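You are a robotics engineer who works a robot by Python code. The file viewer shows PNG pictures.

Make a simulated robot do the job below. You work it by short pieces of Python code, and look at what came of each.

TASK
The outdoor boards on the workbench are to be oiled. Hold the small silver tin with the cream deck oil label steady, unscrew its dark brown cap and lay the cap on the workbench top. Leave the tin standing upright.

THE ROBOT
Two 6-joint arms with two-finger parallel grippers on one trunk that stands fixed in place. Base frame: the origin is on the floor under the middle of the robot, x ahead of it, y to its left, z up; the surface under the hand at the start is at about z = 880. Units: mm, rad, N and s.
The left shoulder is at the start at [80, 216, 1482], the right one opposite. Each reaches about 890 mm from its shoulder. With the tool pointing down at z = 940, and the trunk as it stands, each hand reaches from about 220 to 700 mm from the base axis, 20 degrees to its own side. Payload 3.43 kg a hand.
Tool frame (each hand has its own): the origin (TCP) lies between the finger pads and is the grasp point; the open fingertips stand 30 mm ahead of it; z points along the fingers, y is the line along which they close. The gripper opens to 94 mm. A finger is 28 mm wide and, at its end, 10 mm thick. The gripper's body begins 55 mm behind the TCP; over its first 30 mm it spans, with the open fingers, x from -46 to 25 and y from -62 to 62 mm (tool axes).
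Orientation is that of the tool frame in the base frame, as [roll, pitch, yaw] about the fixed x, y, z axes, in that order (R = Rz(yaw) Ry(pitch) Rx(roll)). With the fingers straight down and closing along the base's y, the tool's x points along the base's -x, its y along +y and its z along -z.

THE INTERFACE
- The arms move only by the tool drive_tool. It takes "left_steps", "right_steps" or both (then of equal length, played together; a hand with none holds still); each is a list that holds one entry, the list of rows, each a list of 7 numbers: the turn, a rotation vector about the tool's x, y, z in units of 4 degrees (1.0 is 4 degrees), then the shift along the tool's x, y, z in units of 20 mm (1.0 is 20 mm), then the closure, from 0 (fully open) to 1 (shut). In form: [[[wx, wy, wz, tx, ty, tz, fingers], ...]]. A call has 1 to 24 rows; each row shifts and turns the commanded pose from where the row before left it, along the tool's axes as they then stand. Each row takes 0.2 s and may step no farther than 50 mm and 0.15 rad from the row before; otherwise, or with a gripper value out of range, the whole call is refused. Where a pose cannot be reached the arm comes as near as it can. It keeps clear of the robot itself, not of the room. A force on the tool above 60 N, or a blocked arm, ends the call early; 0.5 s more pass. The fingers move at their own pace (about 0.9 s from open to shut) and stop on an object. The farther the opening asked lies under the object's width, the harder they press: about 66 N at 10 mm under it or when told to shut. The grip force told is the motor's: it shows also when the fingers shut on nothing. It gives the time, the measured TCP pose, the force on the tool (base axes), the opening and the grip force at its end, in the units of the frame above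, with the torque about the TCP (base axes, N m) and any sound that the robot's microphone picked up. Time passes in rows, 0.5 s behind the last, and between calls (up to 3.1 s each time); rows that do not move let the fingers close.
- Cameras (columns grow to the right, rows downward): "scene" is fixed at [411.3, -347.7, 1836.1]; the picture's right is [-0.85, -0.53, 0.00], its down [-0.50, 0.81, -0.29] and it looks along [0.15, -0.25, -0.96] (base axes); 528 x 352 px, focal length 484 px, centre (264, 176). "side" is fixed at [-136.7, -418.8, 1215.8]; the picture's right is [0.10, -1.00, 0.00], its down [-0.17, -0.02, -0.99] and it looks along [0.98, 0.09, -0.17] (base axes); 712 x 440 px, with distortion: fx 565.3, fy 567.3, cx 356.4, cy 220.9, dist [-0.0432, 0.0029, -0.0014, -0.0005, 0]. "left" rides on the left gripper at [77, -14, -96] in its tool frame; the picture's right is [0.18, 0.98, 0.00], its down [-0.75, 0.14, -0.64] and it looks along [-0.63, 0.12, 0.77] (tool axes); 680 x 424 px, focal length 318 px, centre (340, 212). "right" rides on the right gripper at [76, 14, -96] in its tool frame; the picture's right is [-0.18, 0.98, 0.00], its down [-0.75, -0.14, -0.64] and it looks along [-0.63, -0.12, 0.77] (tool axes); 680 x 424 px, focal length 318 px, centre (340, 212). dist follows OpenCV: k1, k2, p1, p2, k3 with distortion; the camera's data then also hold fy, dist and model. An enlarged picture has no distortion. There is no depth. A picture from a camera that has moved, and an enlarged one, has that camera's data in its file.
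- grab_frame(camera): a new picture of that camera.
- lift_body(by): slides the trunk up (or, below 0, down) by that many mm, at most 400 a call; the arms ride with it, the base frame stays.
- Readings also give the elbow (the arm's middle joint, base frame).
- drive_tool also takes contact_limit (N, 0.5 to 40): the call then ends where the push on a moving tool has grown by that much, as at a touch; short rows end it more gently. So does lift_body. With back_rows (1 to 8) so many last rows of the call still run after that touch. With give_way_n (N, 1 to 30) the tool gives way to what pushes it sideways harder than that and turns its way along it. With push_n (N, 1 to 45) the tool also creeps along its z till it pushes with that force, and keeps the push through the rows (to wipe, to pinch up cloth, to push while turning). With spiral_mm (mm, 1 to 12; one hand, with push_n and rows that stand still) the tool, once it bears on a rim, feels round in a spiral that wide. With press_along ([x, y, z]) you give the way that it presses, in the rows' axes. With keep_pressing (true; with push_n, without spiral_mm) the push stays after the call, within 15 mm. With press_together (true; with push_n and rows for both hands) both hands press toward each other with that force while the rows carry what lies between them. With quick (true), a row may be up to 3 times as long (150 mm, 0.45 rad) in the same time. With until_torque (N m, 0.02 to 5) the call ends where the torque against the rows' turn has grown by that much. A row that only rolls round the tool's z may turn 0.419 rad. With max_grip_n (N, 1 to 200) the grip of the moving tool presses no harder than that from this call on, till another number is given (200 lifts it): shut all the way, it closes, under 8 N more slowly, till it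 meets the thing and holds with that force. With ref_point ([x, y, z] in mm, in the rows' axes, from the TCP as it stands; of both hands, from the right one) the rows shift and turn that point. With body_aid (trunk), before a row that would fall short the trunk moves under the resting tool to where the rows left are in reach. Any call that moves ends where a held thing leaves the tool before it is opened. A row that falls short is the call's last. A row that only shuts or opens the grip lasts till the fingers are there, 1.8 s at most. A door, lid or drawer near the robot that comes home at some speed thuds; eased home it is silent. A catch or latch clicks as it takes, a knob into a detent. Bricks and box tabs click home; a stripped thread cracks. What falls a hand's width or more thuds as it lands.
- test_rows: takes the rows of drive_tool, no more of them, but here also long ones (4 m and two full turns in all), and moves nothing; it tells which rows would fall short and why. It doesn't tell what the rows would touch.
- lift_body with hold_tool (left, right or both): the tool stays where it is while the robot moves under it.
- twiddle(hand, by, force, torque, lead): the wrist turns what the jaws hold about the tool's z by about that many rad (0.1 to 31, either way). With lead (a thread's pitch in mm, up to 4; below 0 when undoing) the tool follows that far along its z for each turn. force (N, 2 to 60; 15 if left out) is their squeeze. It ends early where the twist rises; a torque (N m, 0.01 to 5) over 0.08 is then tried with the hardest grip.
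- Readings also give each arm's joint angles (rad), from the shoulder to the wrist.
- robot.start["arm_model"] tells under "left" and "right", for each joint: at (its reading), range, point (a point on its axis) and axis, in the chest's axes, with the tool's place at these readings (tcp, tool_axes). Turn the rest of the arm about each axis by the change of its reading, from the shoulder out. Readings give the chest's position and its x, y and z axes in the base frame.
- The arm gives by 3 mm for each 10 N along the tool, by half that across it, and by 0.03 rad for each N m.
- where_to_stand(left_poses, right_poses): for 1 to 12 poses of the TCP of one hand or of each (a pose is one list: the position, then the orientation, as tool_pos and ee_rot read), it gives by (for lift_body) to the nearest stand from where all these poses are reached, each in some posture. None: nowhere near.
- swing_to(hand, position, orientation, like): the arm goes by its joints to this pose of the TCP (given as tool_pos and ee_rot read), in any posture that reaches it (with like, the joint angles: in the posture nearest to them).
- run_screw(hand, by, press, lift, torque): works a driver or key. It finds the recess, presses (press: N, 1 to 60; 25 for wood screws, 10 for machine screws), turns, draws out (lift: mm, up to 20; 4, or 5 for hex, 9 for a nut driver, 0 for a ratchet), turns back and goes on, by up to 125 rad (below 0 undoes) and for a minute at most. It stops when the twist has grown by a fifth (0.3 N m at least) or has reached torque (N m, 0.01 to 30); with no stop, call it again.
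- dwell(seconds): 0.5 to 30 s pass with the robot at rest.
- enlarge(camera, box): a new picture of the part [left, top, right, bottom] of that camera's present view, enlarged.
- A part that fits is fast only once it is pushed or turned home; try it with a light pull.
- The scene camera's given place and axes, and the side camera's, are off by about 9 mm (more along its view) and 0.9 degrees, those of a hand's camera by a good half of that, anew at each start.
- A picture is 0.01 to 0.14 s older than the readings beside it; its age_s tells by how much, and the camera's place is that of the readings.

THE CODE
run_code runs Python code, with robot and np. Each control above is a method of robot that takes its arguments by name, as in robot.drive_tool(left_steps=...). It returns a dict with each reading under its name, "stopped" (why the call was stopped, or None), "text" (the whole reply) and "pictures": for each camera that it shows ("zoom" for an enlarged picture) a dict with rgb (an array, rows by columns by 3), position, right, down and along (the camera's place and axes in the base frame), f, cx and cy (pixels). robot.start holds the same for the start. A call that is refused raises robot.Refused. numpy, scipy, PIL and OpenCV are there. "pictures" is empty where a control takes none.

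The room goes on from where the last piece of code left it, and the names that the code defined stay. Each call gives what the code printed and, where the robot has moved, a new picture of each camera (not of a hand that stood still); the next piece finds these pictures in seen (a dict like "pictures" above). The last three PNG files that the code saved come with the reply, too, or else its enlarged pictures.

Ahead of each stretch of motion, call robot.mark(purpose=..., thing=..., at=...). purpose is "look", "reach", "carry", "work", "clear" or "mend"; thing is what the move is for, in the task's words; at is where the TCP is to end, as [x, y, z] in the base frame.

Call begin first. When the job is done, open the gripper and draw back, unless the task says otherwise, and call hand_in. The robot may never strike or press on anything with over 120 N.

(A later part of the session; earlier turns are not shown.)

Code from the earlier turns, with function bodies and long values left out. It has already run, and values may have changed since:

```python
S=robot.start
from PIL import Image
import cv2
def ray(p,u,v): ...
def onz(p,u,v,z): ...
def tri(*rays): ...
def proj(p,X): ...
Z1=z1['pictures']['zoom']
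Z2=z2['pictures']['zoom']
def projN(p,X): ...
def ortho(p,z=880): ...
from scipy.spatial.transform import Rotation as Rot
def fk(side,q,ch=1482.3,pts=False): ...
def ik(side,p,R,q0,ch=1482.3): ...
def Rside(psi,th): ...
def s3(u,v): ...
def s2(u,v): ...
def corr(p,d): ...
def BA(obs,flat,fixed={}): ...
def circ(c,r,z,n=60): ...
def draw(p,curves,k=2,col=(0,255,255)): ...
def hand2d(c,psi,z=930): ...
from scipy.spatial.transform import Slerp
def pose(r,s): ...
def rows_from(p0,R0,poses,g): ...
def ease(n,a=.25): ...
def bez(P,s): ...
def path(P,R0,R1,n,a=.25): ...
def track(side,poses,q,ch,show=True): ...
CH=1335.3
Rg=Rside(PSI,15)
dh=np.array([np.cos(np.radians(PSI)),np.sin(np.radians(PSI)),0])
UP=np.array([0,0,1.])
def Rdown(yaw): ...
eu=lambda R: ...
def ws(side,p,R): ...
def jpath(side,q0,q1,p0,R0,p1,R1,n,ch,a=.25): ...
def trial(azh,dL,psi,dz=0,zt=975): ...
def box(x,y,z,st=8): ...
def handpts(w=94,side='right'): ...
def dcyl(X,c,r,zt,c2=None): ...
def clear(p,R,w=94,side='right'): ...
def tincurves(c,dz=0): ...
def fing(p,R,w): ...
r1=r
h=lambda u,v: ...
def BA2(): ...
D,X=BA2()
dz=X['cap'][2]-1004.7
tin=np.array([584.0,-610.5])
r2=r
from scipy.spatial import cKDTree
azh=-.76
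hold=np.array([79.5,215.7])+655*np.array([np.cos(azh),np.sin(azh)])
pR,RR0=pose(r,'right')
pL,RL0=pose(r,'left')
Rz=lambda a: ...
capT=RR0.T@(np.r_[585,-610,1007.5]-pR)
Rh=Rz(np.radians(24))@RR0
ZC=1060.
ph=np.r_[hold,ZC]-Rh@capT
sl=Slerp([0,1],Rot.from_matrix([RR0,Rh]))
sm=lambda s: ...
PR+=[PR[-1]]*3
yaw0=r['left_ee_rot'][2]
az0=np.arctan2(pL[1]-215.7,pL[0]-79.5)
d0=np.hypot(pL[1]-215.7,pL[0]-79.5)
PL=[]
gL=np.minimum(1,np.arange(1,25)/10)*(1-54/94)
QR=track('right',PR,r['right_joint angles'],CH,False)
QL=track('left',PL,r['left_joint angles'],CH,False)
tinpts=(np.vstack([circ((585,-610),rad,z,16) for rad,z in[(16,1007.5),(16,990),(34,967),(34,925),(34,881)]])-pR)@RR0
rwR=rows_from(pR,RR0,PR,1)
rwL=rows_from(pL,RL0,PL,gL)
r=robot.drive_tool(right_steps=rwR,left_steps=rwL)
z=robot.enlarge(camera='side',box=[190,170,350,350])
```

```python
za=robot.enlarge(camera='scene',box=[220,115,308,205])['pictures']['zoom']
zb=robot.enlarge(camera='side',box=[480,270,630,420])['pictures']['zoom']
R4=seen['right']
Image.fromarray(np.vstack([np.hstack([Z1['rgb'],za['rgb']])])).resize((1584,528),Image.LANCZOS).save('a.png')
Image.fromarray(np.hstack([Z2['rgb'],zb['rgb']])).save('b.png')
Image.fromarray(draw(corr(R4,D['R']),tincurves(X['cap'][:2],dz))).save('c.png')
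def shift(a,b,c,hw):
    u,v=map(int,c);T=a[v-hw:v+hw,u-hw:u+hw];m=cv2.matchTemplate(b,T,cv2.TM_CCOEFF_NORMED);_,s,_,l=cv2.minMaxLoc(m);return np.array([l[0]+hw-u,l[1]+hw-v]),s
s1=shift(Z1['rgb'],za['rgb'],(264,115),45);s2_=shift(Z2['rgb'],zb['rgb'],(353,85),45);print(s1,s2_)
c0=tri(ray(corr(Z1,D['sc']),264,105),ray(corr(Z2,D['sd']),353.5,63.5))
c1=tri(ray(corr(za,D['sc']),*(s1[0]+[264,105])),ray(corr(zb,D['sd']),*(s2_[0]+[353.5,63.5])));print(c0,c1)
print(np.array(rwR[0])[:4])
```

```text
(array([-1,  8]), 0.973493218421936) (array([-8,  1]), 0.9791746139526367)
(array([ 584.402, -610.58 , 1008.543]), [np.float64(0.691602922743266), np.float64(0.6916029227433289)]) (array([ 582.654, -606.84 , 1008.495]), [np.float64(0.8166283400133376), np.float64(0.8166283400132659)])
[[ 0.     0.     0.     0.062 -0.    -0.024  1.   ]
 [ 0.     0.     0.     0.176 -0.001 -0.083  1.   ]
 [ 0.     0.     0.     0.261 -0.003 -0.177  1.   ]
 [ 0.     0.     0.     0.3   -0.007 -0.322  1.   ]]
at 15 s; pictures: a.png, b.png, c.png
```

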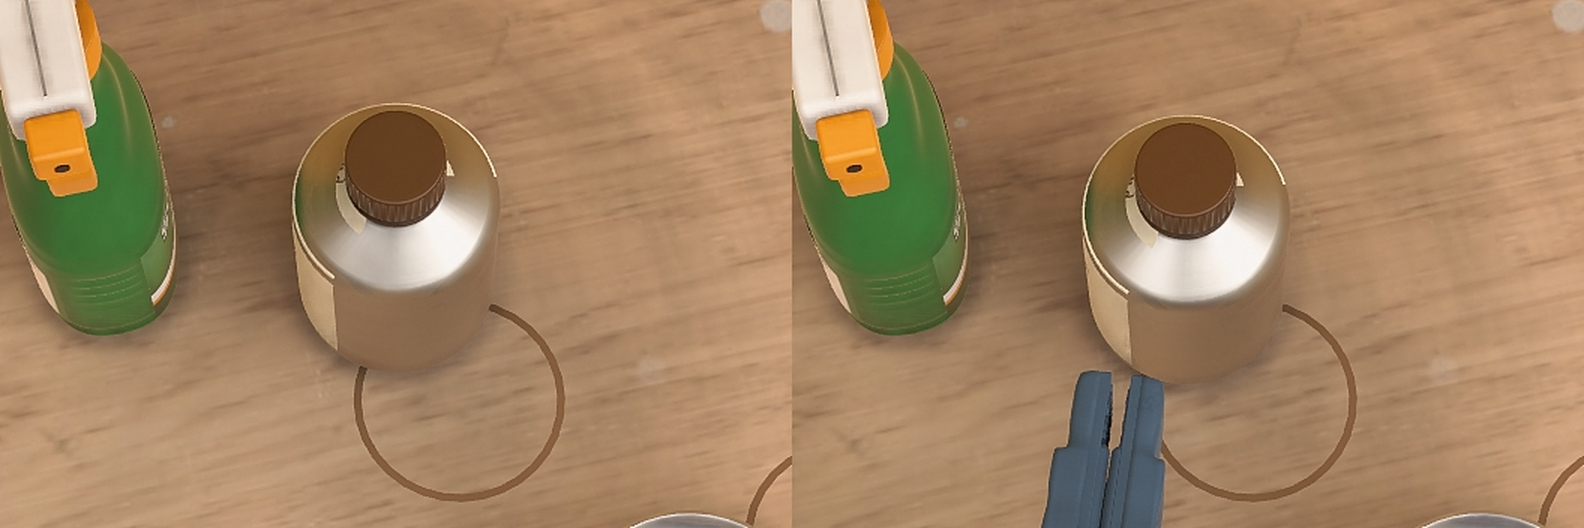

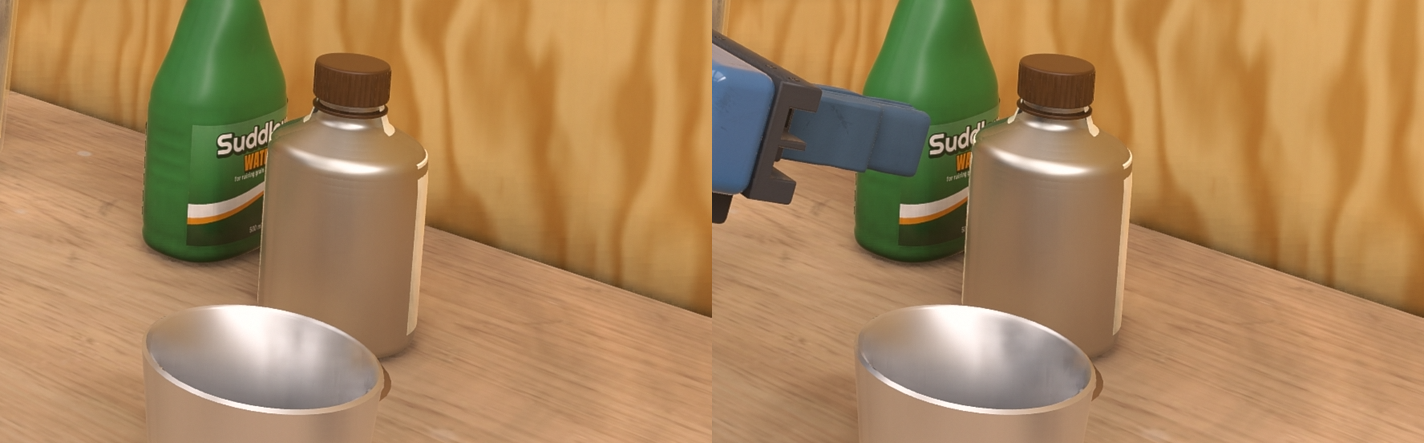

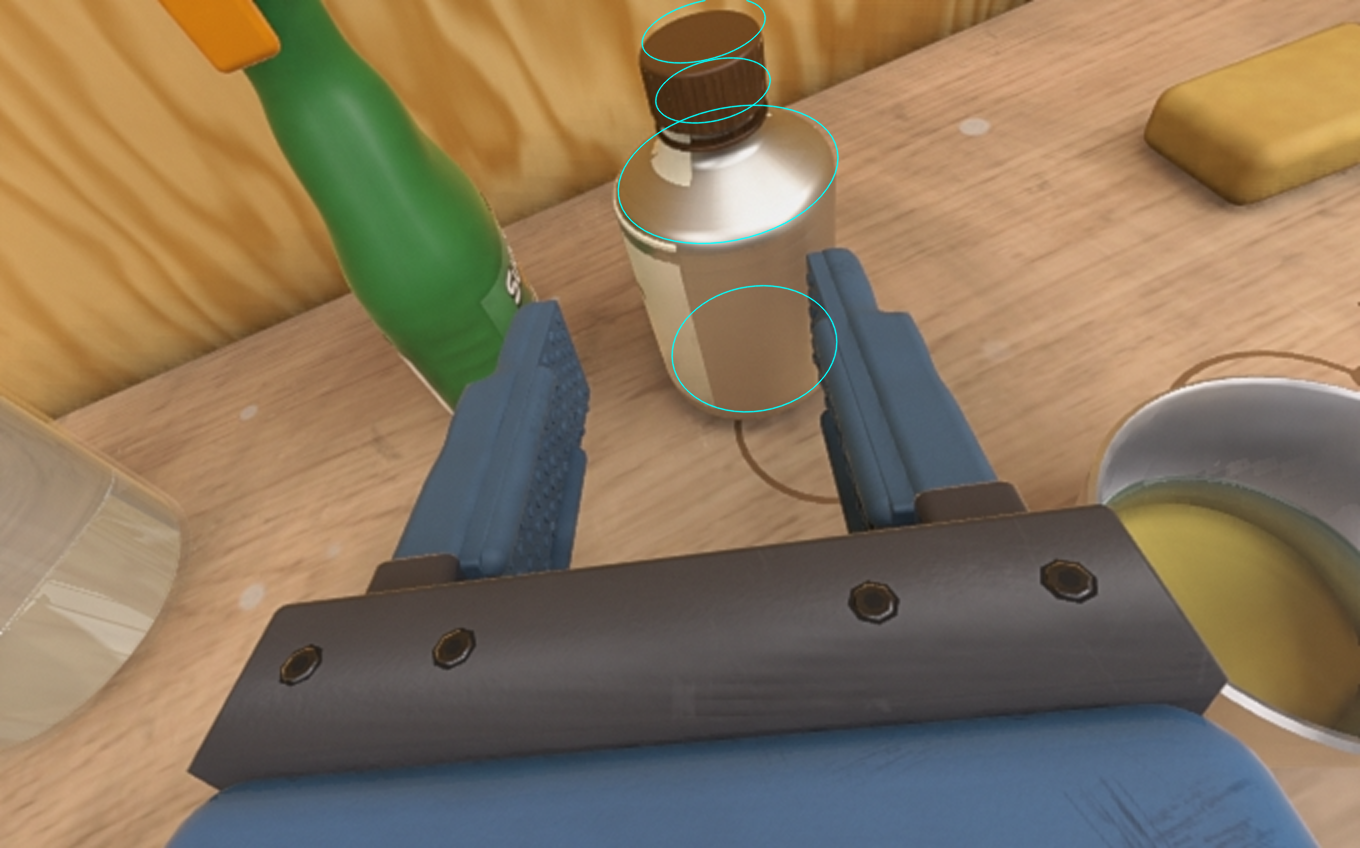

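```python
r_=robot.grab_frame(camera='right');print(r_['text'])
tin2=tin+(c1[0]-c0[0])[:2]
pg2=np.r_[tin2,929.5]+4*dh
p,R=pose(r,'right')
pm=pg2-84*dh+38*UP
P2=[(p+(pm-p)*s,R) for s in (np.arange(1,9)/8)**1.5]+path([pm,pg2-45*dh+14*UP,pg2],R,Rg,10,.3)
for a,A in P2[::2]:print(np.round(a),clear(a+[3,2.6,-3],A))
robot.mark(purpose='mend',thing='small silver deck oil tin',at=[float(v) for v in pg2])
r=robot.drive_tool(right_steps=rows_from(p,R,P2,0),max_grip_n=200);print(r['text'])
p,R=pose(r,'right');print(p-pg2,Rot.from_matrix(R@Rg.T).as_rotvec())
if r['stopped'] is None and r['right_width']>90:
    r=robot.drive_tool(right_steps=[[[0,0,0,0,0,0,1]]*3]);print(r['text'])
```

```text
taken
[ 554. -517.  982.] {'spray': 14, 'cup': 35, 'tin': 38, 'meter': 52, 'jug': 154, 'z': 70}
[ 553. -520.  979.] {'spray': 14, 'cup': 32, 'tin': 37, 'meter': 51, 'jug': 156, 'z': 68}
[ 552. -525.  975.] {'spray': 14, 'cup': 28, 'tin': 35, 'meter': 51, 'jug': 159, 'z': 64}
[ 550. -530.  970.] {'spray': 15, 'cup': 23, 'tin': 33, 'meter': 50, 'jug': 162, 'z': 59}
[ 550. -535.  966.] {'spray': 16, 'cup': 20, 'tin': 31, 'meter': 49, 'jug': 164, 'z': 55}
[ 557. -549.  958.] {'spray': 14, 'cup': 16, 'tin': 21, 'meter': 46, 'jug': 164, 'z': 46}
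[ 566. -571.  946.] {'spray': 11, 'cup': 12, 'tin': 10, 'meter': 44, 'jug': 164, 'z': 35}
[ 576. -593.  936.] {'spray': 10, 'cup': 20, 'tin': 9, 'meter': 46, 'jug': 164, 'z': 25}
[ 583. -608.  930.] {'spray': 11, 'cup': 21, 'tin': 7, 'meter': 44, 'jug': 164, 'z': 19}
t: 18.8
left_tool_pos: [649.9, -72.6, 1064.1]
left_ee_rot: [-3.138, -0.002, 1.975]
left_wrist_force: [0.3, 0.1, 0.1]
left_moment: [0.01, -0.02, -0.02]
left_width: 53.8
left_grasp_force: 0.0
left_joint angles: [-0.466, 1.042, 0.0, 0.92, 0.0, -1.963, -0.7]
left_elbow: [377.2, 64.8, 1186.6]
right_tool_pos: [583.2, -612.2, 930.6]
right_ee_rot: [-3.126, -1.306, -1.162]
right_wrist_force: [0.5, -0.1, 0.1]
right_moment: [-0.03, -0.02, 0.01]
right_width: 93.8
right_grasp_force: 0.1
right_joint angles: [0.471, 0.337, 0.0, 1.285, -1.112, -0.742, -1.95]
right_elbow: [217.6, -287.5, 1005.5]
right joints allow a turn about the tool's z of: [4.887, -1.047]
trunk travel left (down, up): [-666.0, 174.0]
chest position: [0.9, 0.6, 1335.2]
chest axes: [[1.0, 0.0, -0.0003], [0.0, 1.0, 0.0002], [0.0003, -0.0002, 1.0]]
[-0.679 -1.786  1.1  ] [ 0.004 -0.003  0.005]
t: 20.5
left_tool_pos: [650.2, -72.9, 1064.0]
left_ee_rot: [-3.138, -0.004, 1.975]
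left_wrist_force: [-0.6, -0.1, -0.2]
left_mean force: [-0.07, 0.09, -0.07]
left_moment: [0.02, -0.01, 0.0]
left_width: 53.8
left_grasp_force: 0.1
left_joint angles: [-0.466, 1.042, 0.0, 0.918, 0.0, -1.963, -0.7]
left_elbow: [377.2, 64.8, 1186.6]
right_tool_pos: [583.2, -612.0, 930.2]
right_ee_rot: [3.133, -1.307, -1.141]
right_wrist_force: [0.0, -1.0, 0.4]
right_mean force: [-0.13, 0.29, 0.23]
right_moment: [-0.02, 0.0, 0.01]
right_width: 69.6
right_grasp_force: 65.3
right_joint angles: [0.469, 0.337, 0.0, 1.285, -1.115, -0.744, -1.953]
right_elbow: [217.6, -287.5, 1005.5]
right joints allow a turn about the tool's z of: [4.887, -1.047]
trunk travel left (down, up): [-666.0, 174.0]
chest position: [-0.4, -0.3, 1334.1]
chest axes: [[1.0, -0.0001, -0.0005], [0.0001, 1.0, 0.0004], [0.0005, -0.0004, 1.0]]
at 20 s; pictures: scene, right, side
```

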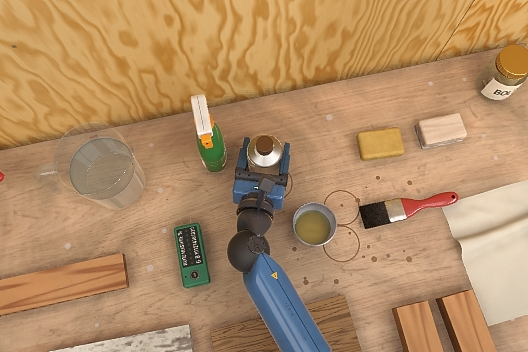

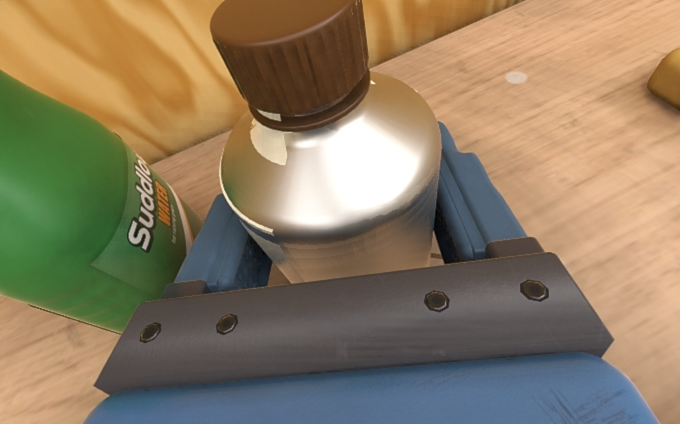

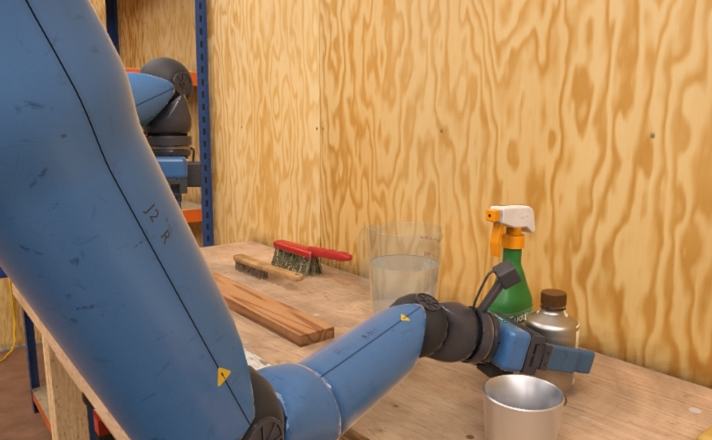

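```python
R5=seen['right'];rG=r;pG,RG=pose(r,'right')
robot.mark(purpose='carry',thing='small silver deck oil tin',at=[float(v) for v in ph])
r=robot.drive_tool(right_steps=rows_from(pG,RG,path([pG,pG+25*UP],RG,RG,6,.35),1));print(r['text'])
print(shift(R5['rgb'],r['pictures']['right']['rgb'],(295,70),60) if 'right' in r['pictures'] else None)
```

```text
t: 21.9
left_tool_pos: [650.2, -72.8, 1064.0]
left_ee_rot: [-3.138, -0.004, 1.975]
left_wrist_force: [0.8, -0.3, 1.3]
left_moment: [0.01, 0.01, 0.04]
left_width: 53.8
left_grasp_force: 0.0
left_joint angles: [-0.466, 1.042, 0.0, 0.918, 0.0, -1.963, -0.7]
left_elbow: [377.2, 64.8, 1186.6]
right_tool_pos: [583.7, -611.3, 956.1]
right_ee_rot: [3.131, -1.306, -1.141]
right_wrist_force: [0.1, -0.5, -3.7]
right_moment: [-0.02, -0.02, 0.01]
right_width: 69.6
right_grasp_force: 65.8
right_joint angles: [0.466, 0.333, 0.0, 1.37, -1.04, -0.785, -2.058]
right_elbow: [219.2, -285.8, 1002.8]
right joints allow a turn about the tool's z of: [5.061, -0.873]
trunk travel left (down, up): [-666.0, 174.0]
chest position: [-0.4, -0.3, 1334.1]
chest axes: [[1.0, 0.0, -0.0006], [0.0, 1.0, 0.0004], [0.0006, -0.0004, 1.0]]
None
at 22 s; pictures: scene, right, side
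```

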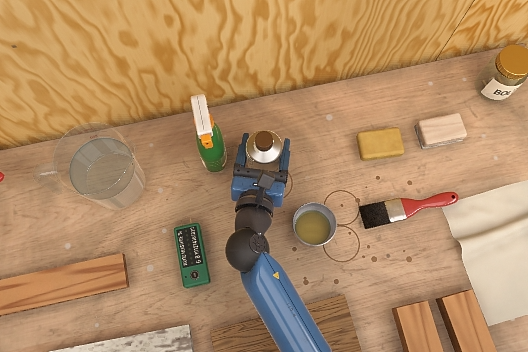

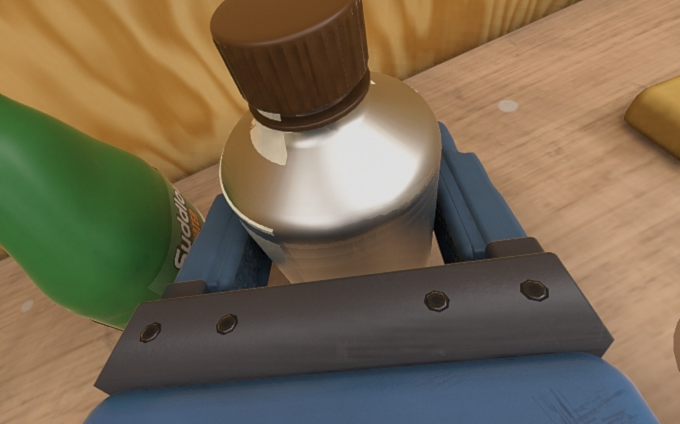

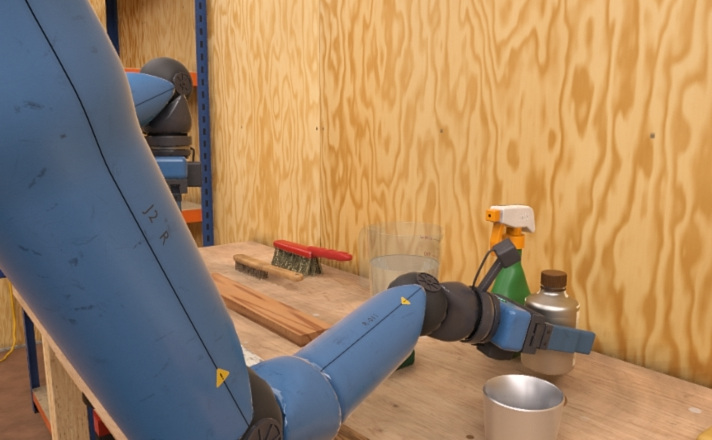

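```python
print(shift(R5['rgb'],seen['right']['rgb'],(295,70),50))
pR,RR0=pose(r,'right');pL,RL0=pose(r,'left')
Rh=Rz(np.radians(24))@RG;ph=np.r_[hold,ZC]-Rh@capT
PR=path([pR,pR+32*UP-45*dh,pR+32*UP-170*dh,ph+np.array([-20,-130,3]),ph],RR0,Rh,21,.3)
sl=Slerp([0,1],Rot.from_matrix([RR0,Rh]))
PR=[(p,sl(sm((s-.25)/.75)).as_matrix()) for (p,_),s in zip(PR,ease(21,.3))];PR+=[PR[-1]]*3
yaw0=r['left_ee_rot'][2]
az0=np.arctan2(pL[1]-215.7,pL[0]-79.5);d0=np.hypot(pL[1]-215.7,pL[0]-79.5)
PL=[]
for i,(s,sy) in enumerate(zip(ease(24,.3),ease(24,.25))):
    t=sm((i+1)/15);a=az0+(azh-az0)*s**1.6;d=d0+(655-d0)*t
    PL.append((np.array([79.5+d*np.cos(a),215.7+d*np.sin(a),pL[2]+(ZC+46-pL[2])*t]),Rdown(yaw0-2.44*sy)))
gL=1-54/94
m=[]
for (a,A),(b,B) in zip(PR,PL):
    HL=cKDTree(handpts(54,'left')@B.T+b);TP=tinpts@A.T+a;c=clear(a+[3,2.6,-3],A,71)
    m.append([c['spray'],c['cup'],c['meter'],HL.query(handpts(71)@A.T+a)[0].min(),HL.query(TP)[0].min(),dcyl(TP,(572,-347),32,908,(630,-405))])
print(np.min(m,0))
rwR=rows_from(pR,RR0,PR,1);rwL=rows_from(pL,RL0,PL,gL)
t=robot.test_rows(right_steps=rwR,left_steps=rwL)['text'];print(t)
if t.startswith('every') and np.min(m)>12:
    r=robot.drive_tool(right_steps=rwR,left_steps=rwL);print(r['text'])
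    for s,(a,A) in(('right',PR[-1]),('left',PL[-1])):
        p,R=pose(r,s);print(p-a,Rot.from_matrix(R@A.T).as_rotvec())
    z=robot.enlarge(camera='side',box=[190,170,350,350]);Image.fromarray(z['pictures']['zoom']['rgb']).resize((1424,886),Image.LANCZOS).save('a.png')
```

```text
(array([0, 0]), 0.9885783791542053)
[21.    20.    47.    37.027 15.857 26.945]
every row is in reach
t: 27.8
left_tool_pos: [553.3, -234.6, 1105.9]
left_ee_rot: [-3.138, 0.003, -0.462]
left_wrist_force: [0.2, -0.4, 0.0]
left_moment: [-0.01, 0.03, 0.0]
left_width: 53.8
left_grasp_force: 0.1
left_joint angles: [-0.761, 1.154, 0.0, 0.819, -0.003, -1.976, -2.843]
left_elbow: [331.2, -23.2, 1221.1]
right_tool_pos: [558.2, -238.5, 978.6]
right_ee_rot: [3.14, -1.309, -0.731]
right_wrist_force: [-0.5, -0.3, -3.1]
right_moment: [0.01, 0.0, 0.01]
right_width: 69.6
right_grasp_force: 65.5
right_joint angles: [-0.325, -0.009, 0.0, 1.888, -1.14, -1.187, -2.032]
right_elbow: [113.9, -205.8, 972.3]
left joints allow a turn about the tool's z of: [0.175, -5.76]
right joints allow a turn about the tool's z of: [4.887, -0.873]
trunk travel left (down, up): [-666.0, 174.0]
chest position: [-0.4, -0.1, 1334.1]
chest axes: [[1.0, 0.0, -0.0005], [0.0, 1.0, 0.0002], [0.0005, -0.0002, 1.0]]
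[ 1.896  0.047 -4.811] [ 0.    -0.003 -0.002]
[-0.968  0.944 -0.1  ] [0.005 0.001 0.003]
at 28 s; pictures: scene, right, left, side, a.png
```

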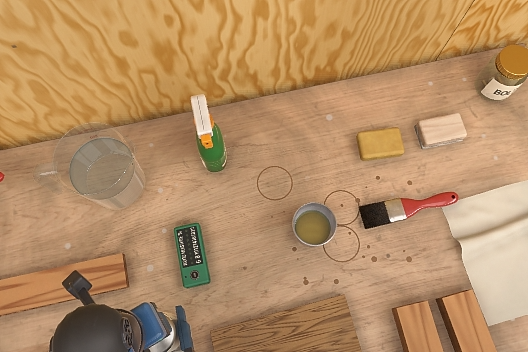

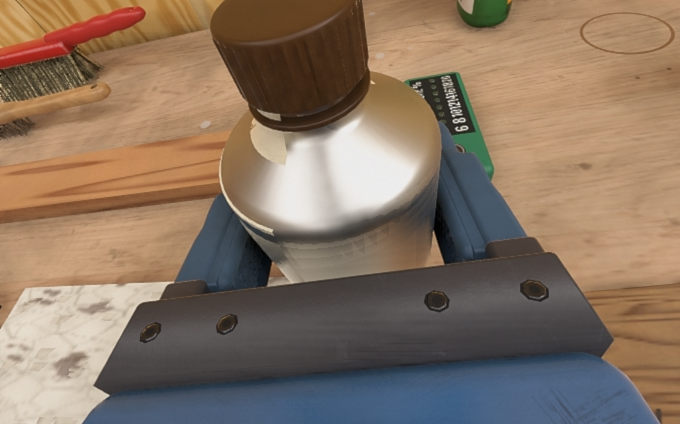

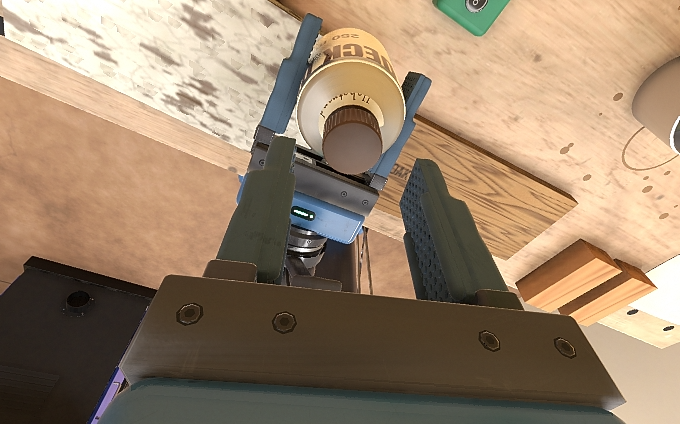

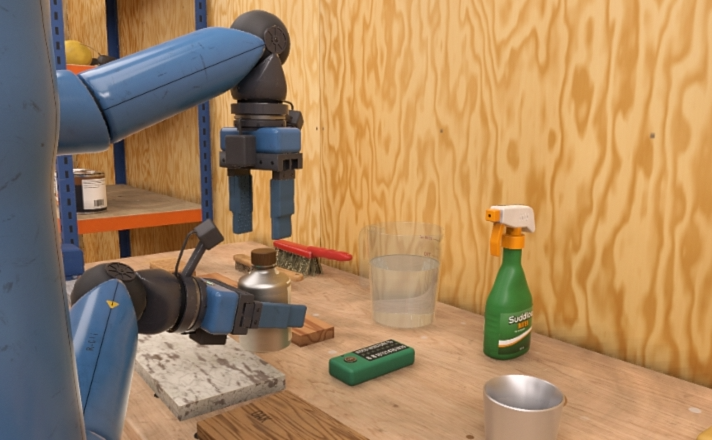

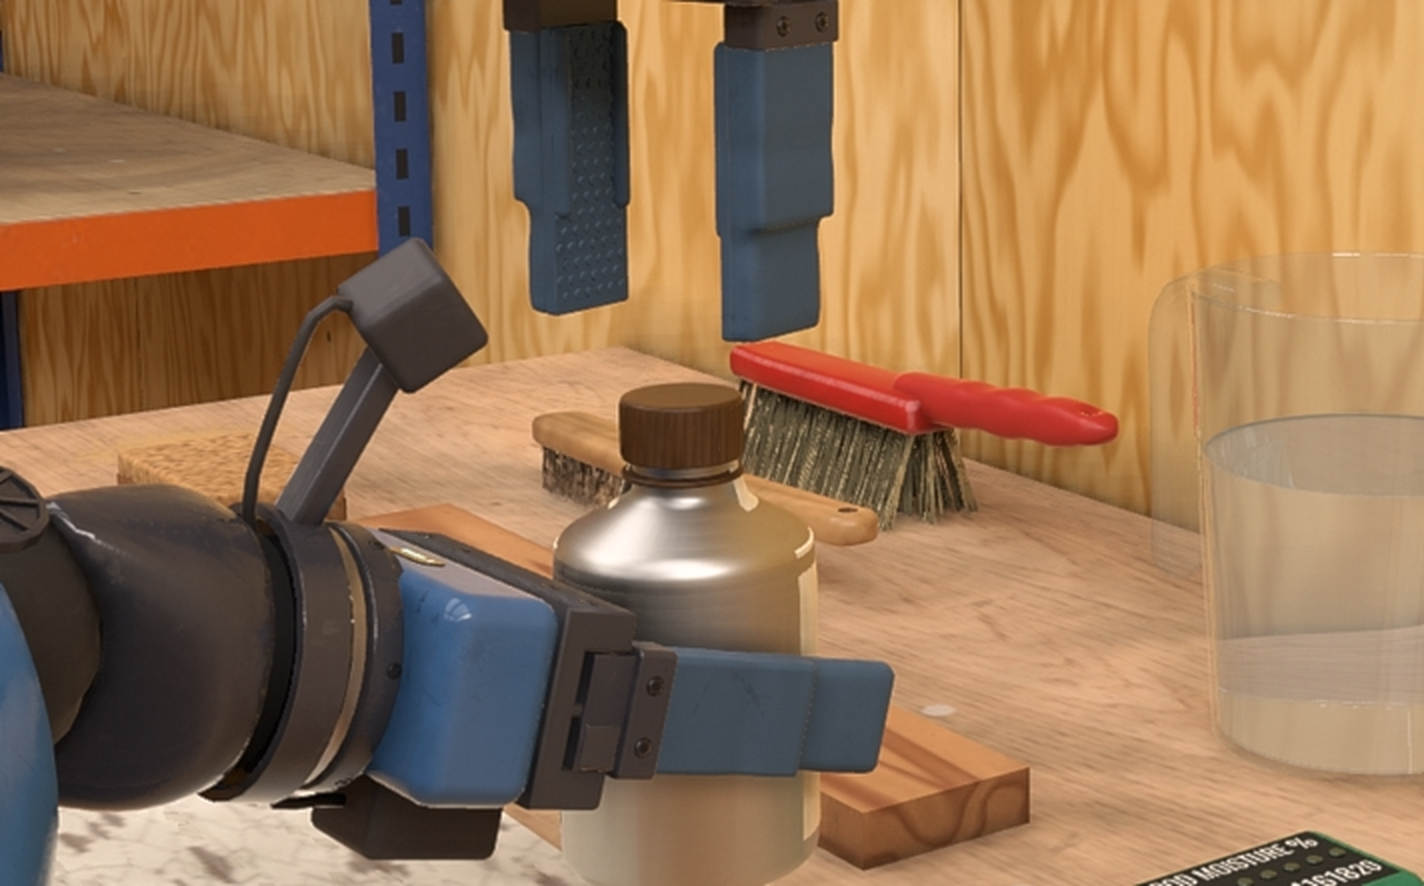

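```python
zs=robot.enlarge(camera='side',box=[215,205,315,285])['pictures']['zoom']
zl=robot.enlarge(camera='left',box=[240,70,460,210])['pictures']['zoom']
pL,RL=pose(r,'left');pR,RR=pose(r,'right');cp=pR+RR@capT;print(cp,pL)
cv=[circ(cp,16,cp[2]),circ(cp,16,cp[2]-15.5)]+fing(pL,RL,53.8)
Image.fromarray(draw(corr(zs,D['sd']),cv)).save('a.png');Image.fromarray(draw(corr(zl,D['L']),cv)).save('b.png');Image.fromarray(draw(zl,cv)).save('c.png')
for s in('left','right'):
    T,F=fk(s,r[s+'_joint angles'],r['chest position'][2]);print(T,F[:,2])
```

```text
[ 555.963 -235.494 1055.183] [ 553.3 -234.6 1105.9]
[ 552.449 -233.989 1105.887] [-0.     0.004 -1.   ]
[ 556.416 -237.164  979.436] [ 0.719 -0.647 -0.255]
at 28 s; pictures: a.png, b.png, c.png
```

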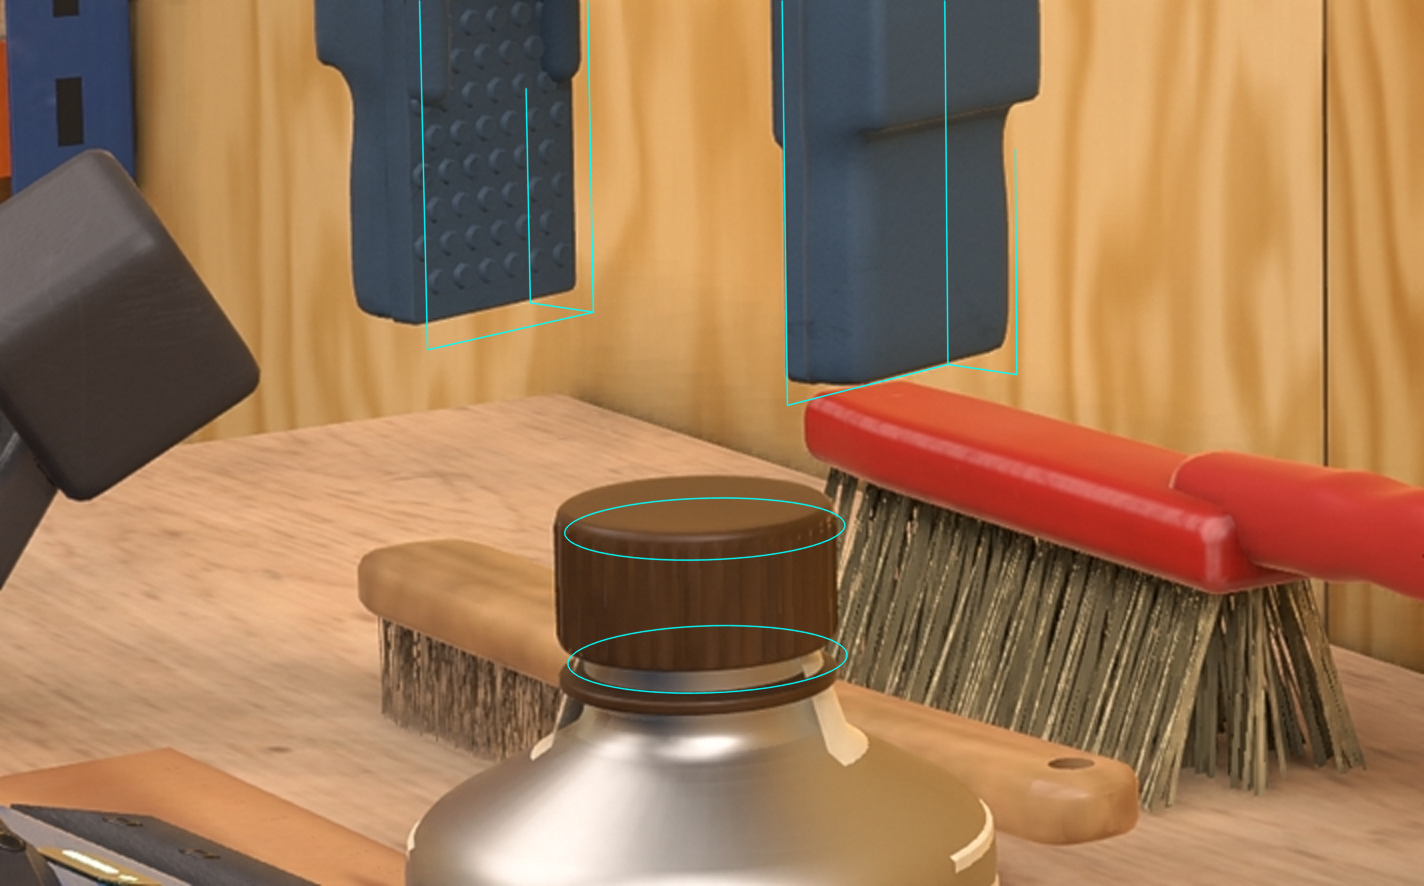

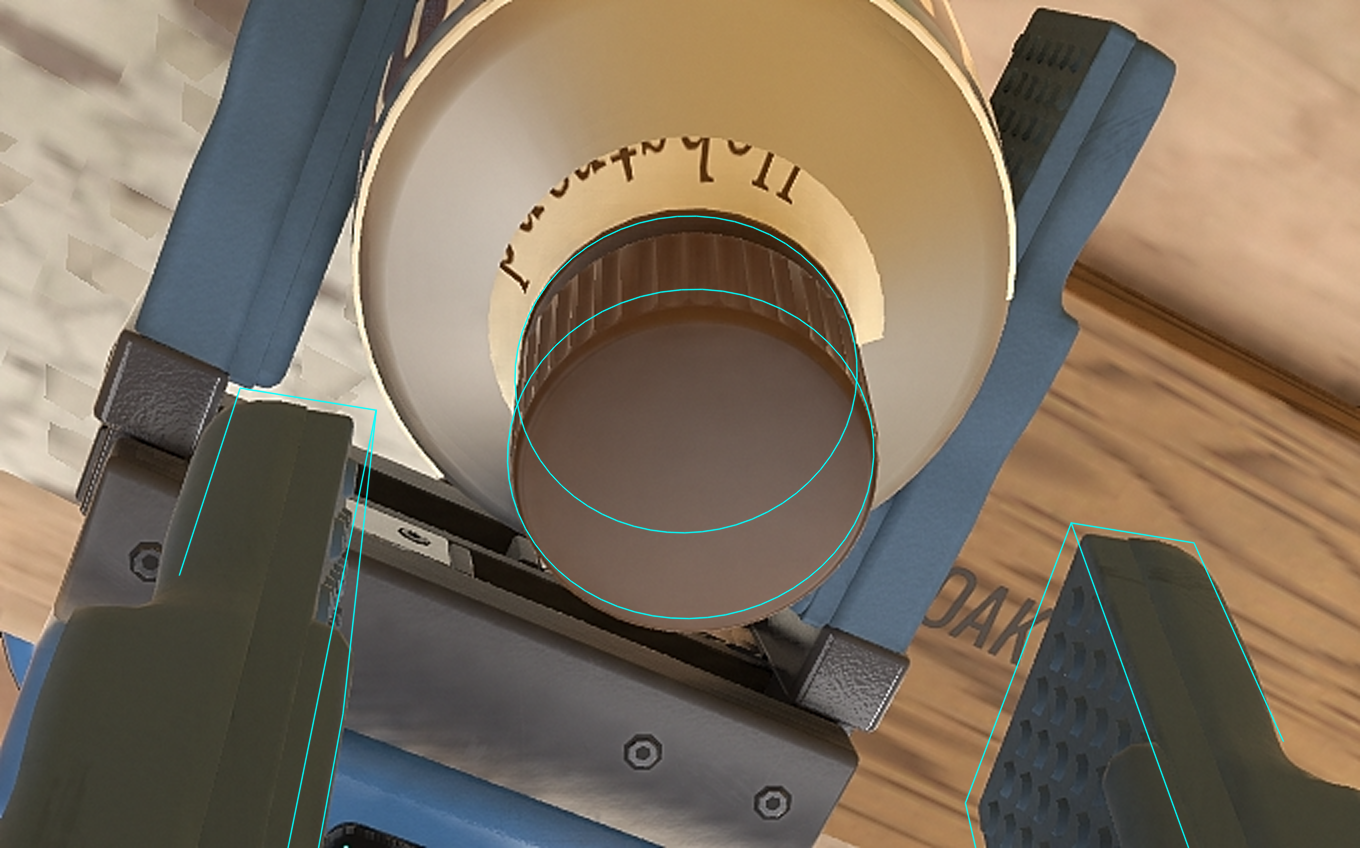

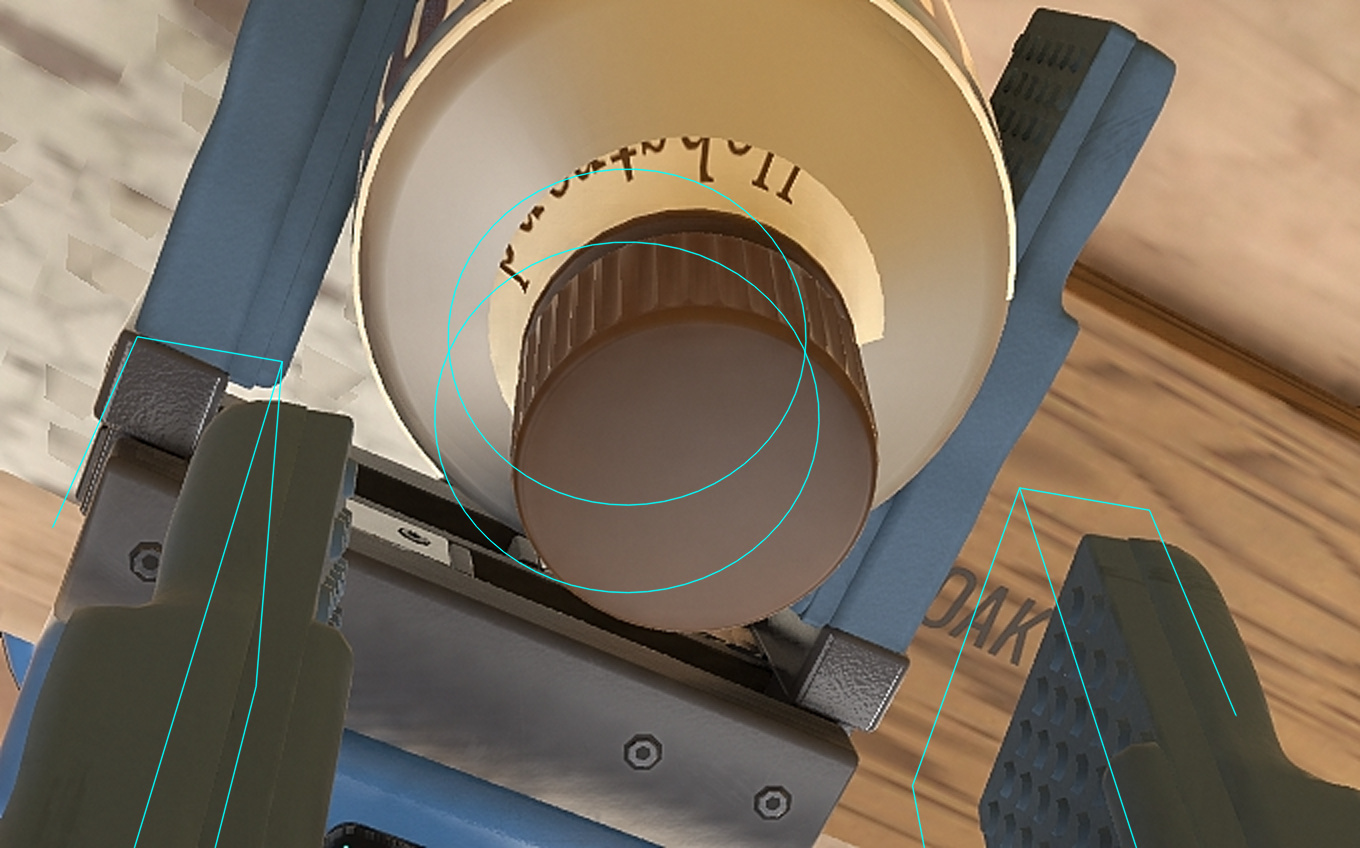

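```python
tg=pL+np.array([2.0,-1.1,-33.5]);Rt=Rdown(r['left_ee_rot'][2])
robot.mark(purpose='reach',thing='dark brown cap',at=[float(v) for v in tg])
r=robot.drive_tool(left_steps=rows_from(pL,RL,path([pL,tg],RL,Rt,6,.35),gL));print(r['text'])
pL,RL=pose(r,'left');pR,RR=pose(r,'right');cp=pR+RR@capT;print(cp,pL,pL-tg)
zs=robot.enlarge(camera='side',box=[215,205,315,285])['pictures']['zoom']
zl=robot.enlarge(camera='left',box=[240,110,460,250])['pictures']['zoom']
cv=[circ(pL,16,pL[2]-17),circ(pL,16,pL[2]-32.5)]+fing(pL,RL,53.8)
Image.fromarray(draw(corr(zs,D['sd']),cv)).save('a.png');Image.fromarray(draw(corr(zl,D['L']),cv)).save('b.png')
```

```text
t: 29.3
left_tool_pos: [555.9, -235.9, 1073.8]
left_ee_rot: [3.14, -0.004, -0.471]
left_wrist_force: [0.1, 0.5, 0.2]
left_moment: [-0.01, -0.03, 0.04]
left_width: 53.8
left_grasp_force: 0.0
left_joint angles: [-0.759, 1.121, 0.0, 0.785, 0.0, -1.899, -2.852]
left_elbow: [326.2, -23.4, 1210.7]
right_tool_pos: [558.1, -238.6, 978.6]
right_ee_rot: [3.14, -1.309, -0.731]
right_wrist_force: [0.4, 0.6, -2.9]
right_moment: [-0.05, -0.01, -0.01]
right_width: 69.6
right_grasp_force: 65.7
right_joint angles: [-0.325, -0.009, 0.0, 1.888, -1.14, -1.187, -2.032]
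right_elbow: [113.9, -205.8, 972.3]
left joints allow a turn about the tool's z of: [0.175, -5.76]
trunk travel left (down, up): [-666.0, 174.0]
chest position: [-0.5, -0.2, 1334.1]
chest axes: [[1.0, 0.0, -0.0005], [0.0, 1.0, 0.0003], [0.0005, -0.0003, 1.0]]
[ 555.863 -235.594 1055.183] [ 555.9 -235.9 1073.8] [ 0.6 -0.2  1.4]
at 29 s; pictures: scene, left, side, a.png, b.png
```

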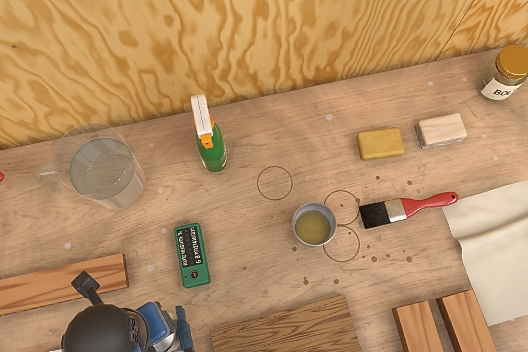

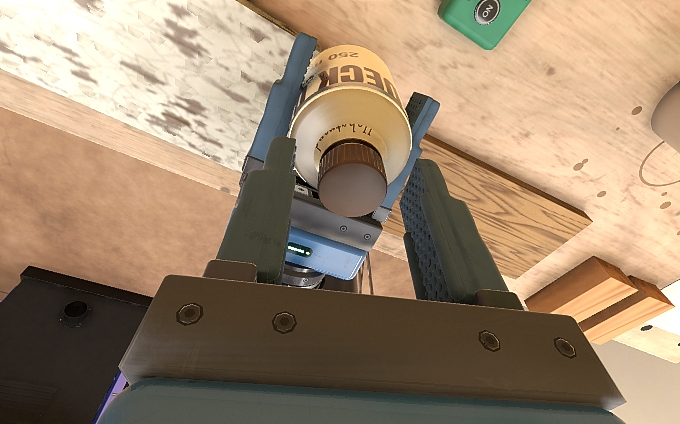

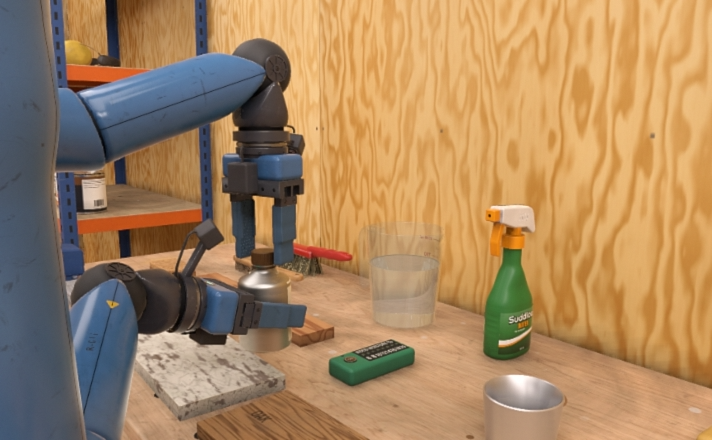

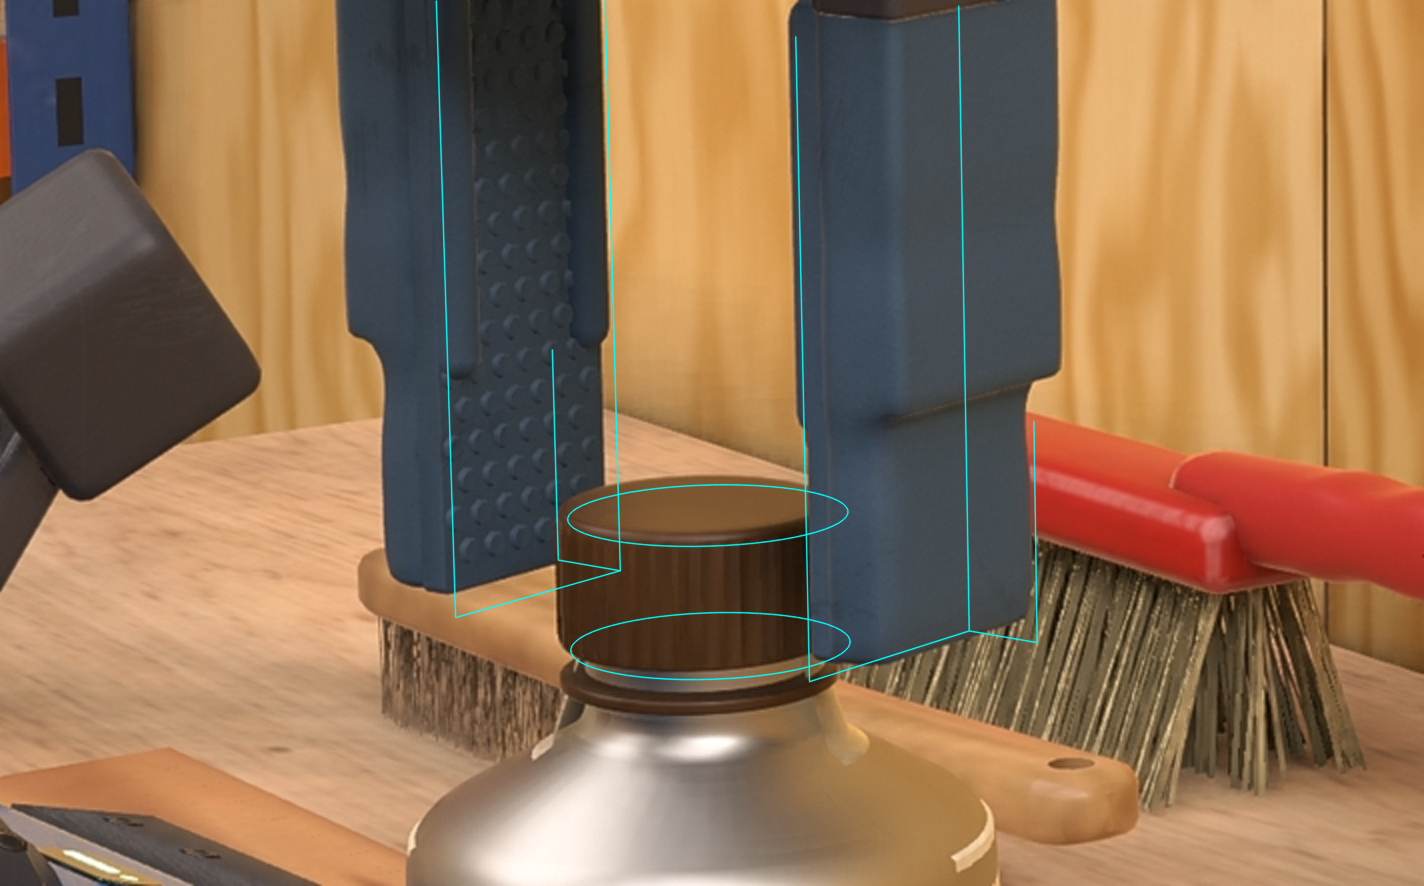

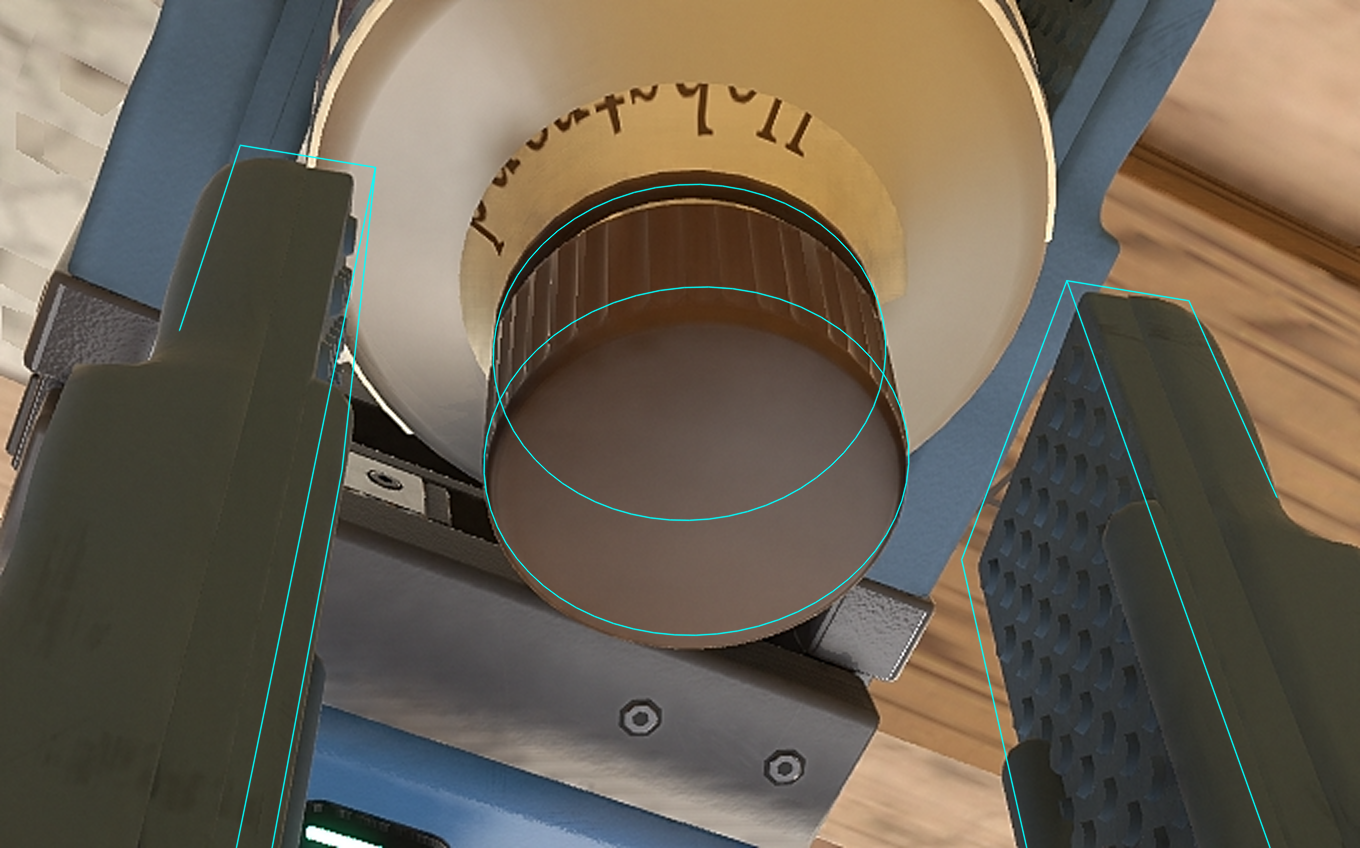

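```python
robot.mark(purpose='work',thing='dark brown cap',at=[float(v) for v in tg])
r=robot.drive_tool(left_steps=[[[0,0,0,-.035,0,.075,1]]+[[0,0,0,0,0,0,1]]*5],max_grip_n=200);print(r['text'])
def brief(r):
    print(r['t'],r['stopped'])
    for s in('left','right'):print(s,*[r.get(s+'_'+k) for k in('tool_pos','ee_rot','wrist_force','mean force','moment','width','grasp_force')],r[s+'_joint angles'][-1])
def turn(angs,lead=3.5): return [[[0,0,-a/np.radians(4),0,0,-a/2/np.pi*lead/20,1] for a in angs]]
if r['stopped'] is None and r['left_grasp_force']>55 and 26<r['left_width']<35 and np.linalg.norm(r['left_wrist_force'])<12:
    r=robot.drive_tool(left_steps=turn([.04,.08,.12,.14,.14,.14]));print(r['text'])
```

```text
t: 30.6
left_tool_pos: [555.7, -235.9, 1073.7]
left_ee_rot: [3.138, -0.004, -0.473]
left_wrist_force: [-0.4, -1.6, -0.9]
left_mean force: [-0.06, -1.86, -0.07]
left_moment: [-0.08, -0.02, -0.06]
left_width: 30.4
left_grasp_force: 66.0
left_joint angles: [-0.757, 1.115, 0.0, 0.794, 0.002, -1.902, -2.854]
left_elbow: [329.8, -20.0, 1209.4]
right_tool_pos: [556.9, -237.3, 980.6]
right_ee_rot: [3.131, -1.314, -0.723]
right_wrist_force: [-0.3, 2.7, -1.3]
right_mean force: [0.19, 1.65, -2.45]
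right_moment: [-0.12, -0.05, 0.05]
right_width: 69.6
right_grasp_force: 66.0
right_joint angles: [-0.326, -0.007, 0.0, 1.885, -1.143, -1.189, -2.033]
right_elbow: [112.2, -205.9, 971.5]
left joints allow a turn about the tool's z of: [0.0, -5.76]
trunk travel left (down, up): [-666.0, 174.0]
chest position: [-0.4, -0.1, 1334.1]
chest axes: [[1.0, 0.0, -0.0005], [0.0, 1.0, 0.0002], [0.0005, -0.0002, 1.0]]
t: 32.2
left_tool_pos: [556.0, -234.1, 1074.1]
left_ee_rot: [3.135, 0.0, 0.196]
left_wrist_force: [-1.3, -0.6, 3.2]
left_moment: [-0.06, 0.04, -0.05]
left_width: 30.4
left_grasp_force: 65.9
left_joint angles: [-0.757, 1.115, 0.0, 0.794, 0.003, -1.902, -2.189]
left_elbow: [330.8, -18.6, 1208.9]
right_tool_pos: [556.9, -237.5, 980.5]
right_ee_rot: [3.124, -1.312, -0.722]
right_wrist_force: [1.1, 1.1, -5.6]
right_moment: [-0.06, 0.05, 0.03]
right_width: 69.6
right_grasp_force: 65.7
right_joint angles: [-0.326, -0.003, 0.0, 1.883, -1.143, -1.196, -2.033]
right_elbow: [113.4, -204.6, 972.0]
left joints allow a turn about the tool's z of: [0.698, -5.061]
trunk travel left (down, up): [-666.0, 174.0]
chest position: [-0.4, -0.0, 1334.1]
chest axes: [[1.0, 0.0, -0.0005], [0.0, 1.0, 0.0002], [0.0005, -0.0002, 1.0]]
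at 32 s; pictures: scene, left, side
```

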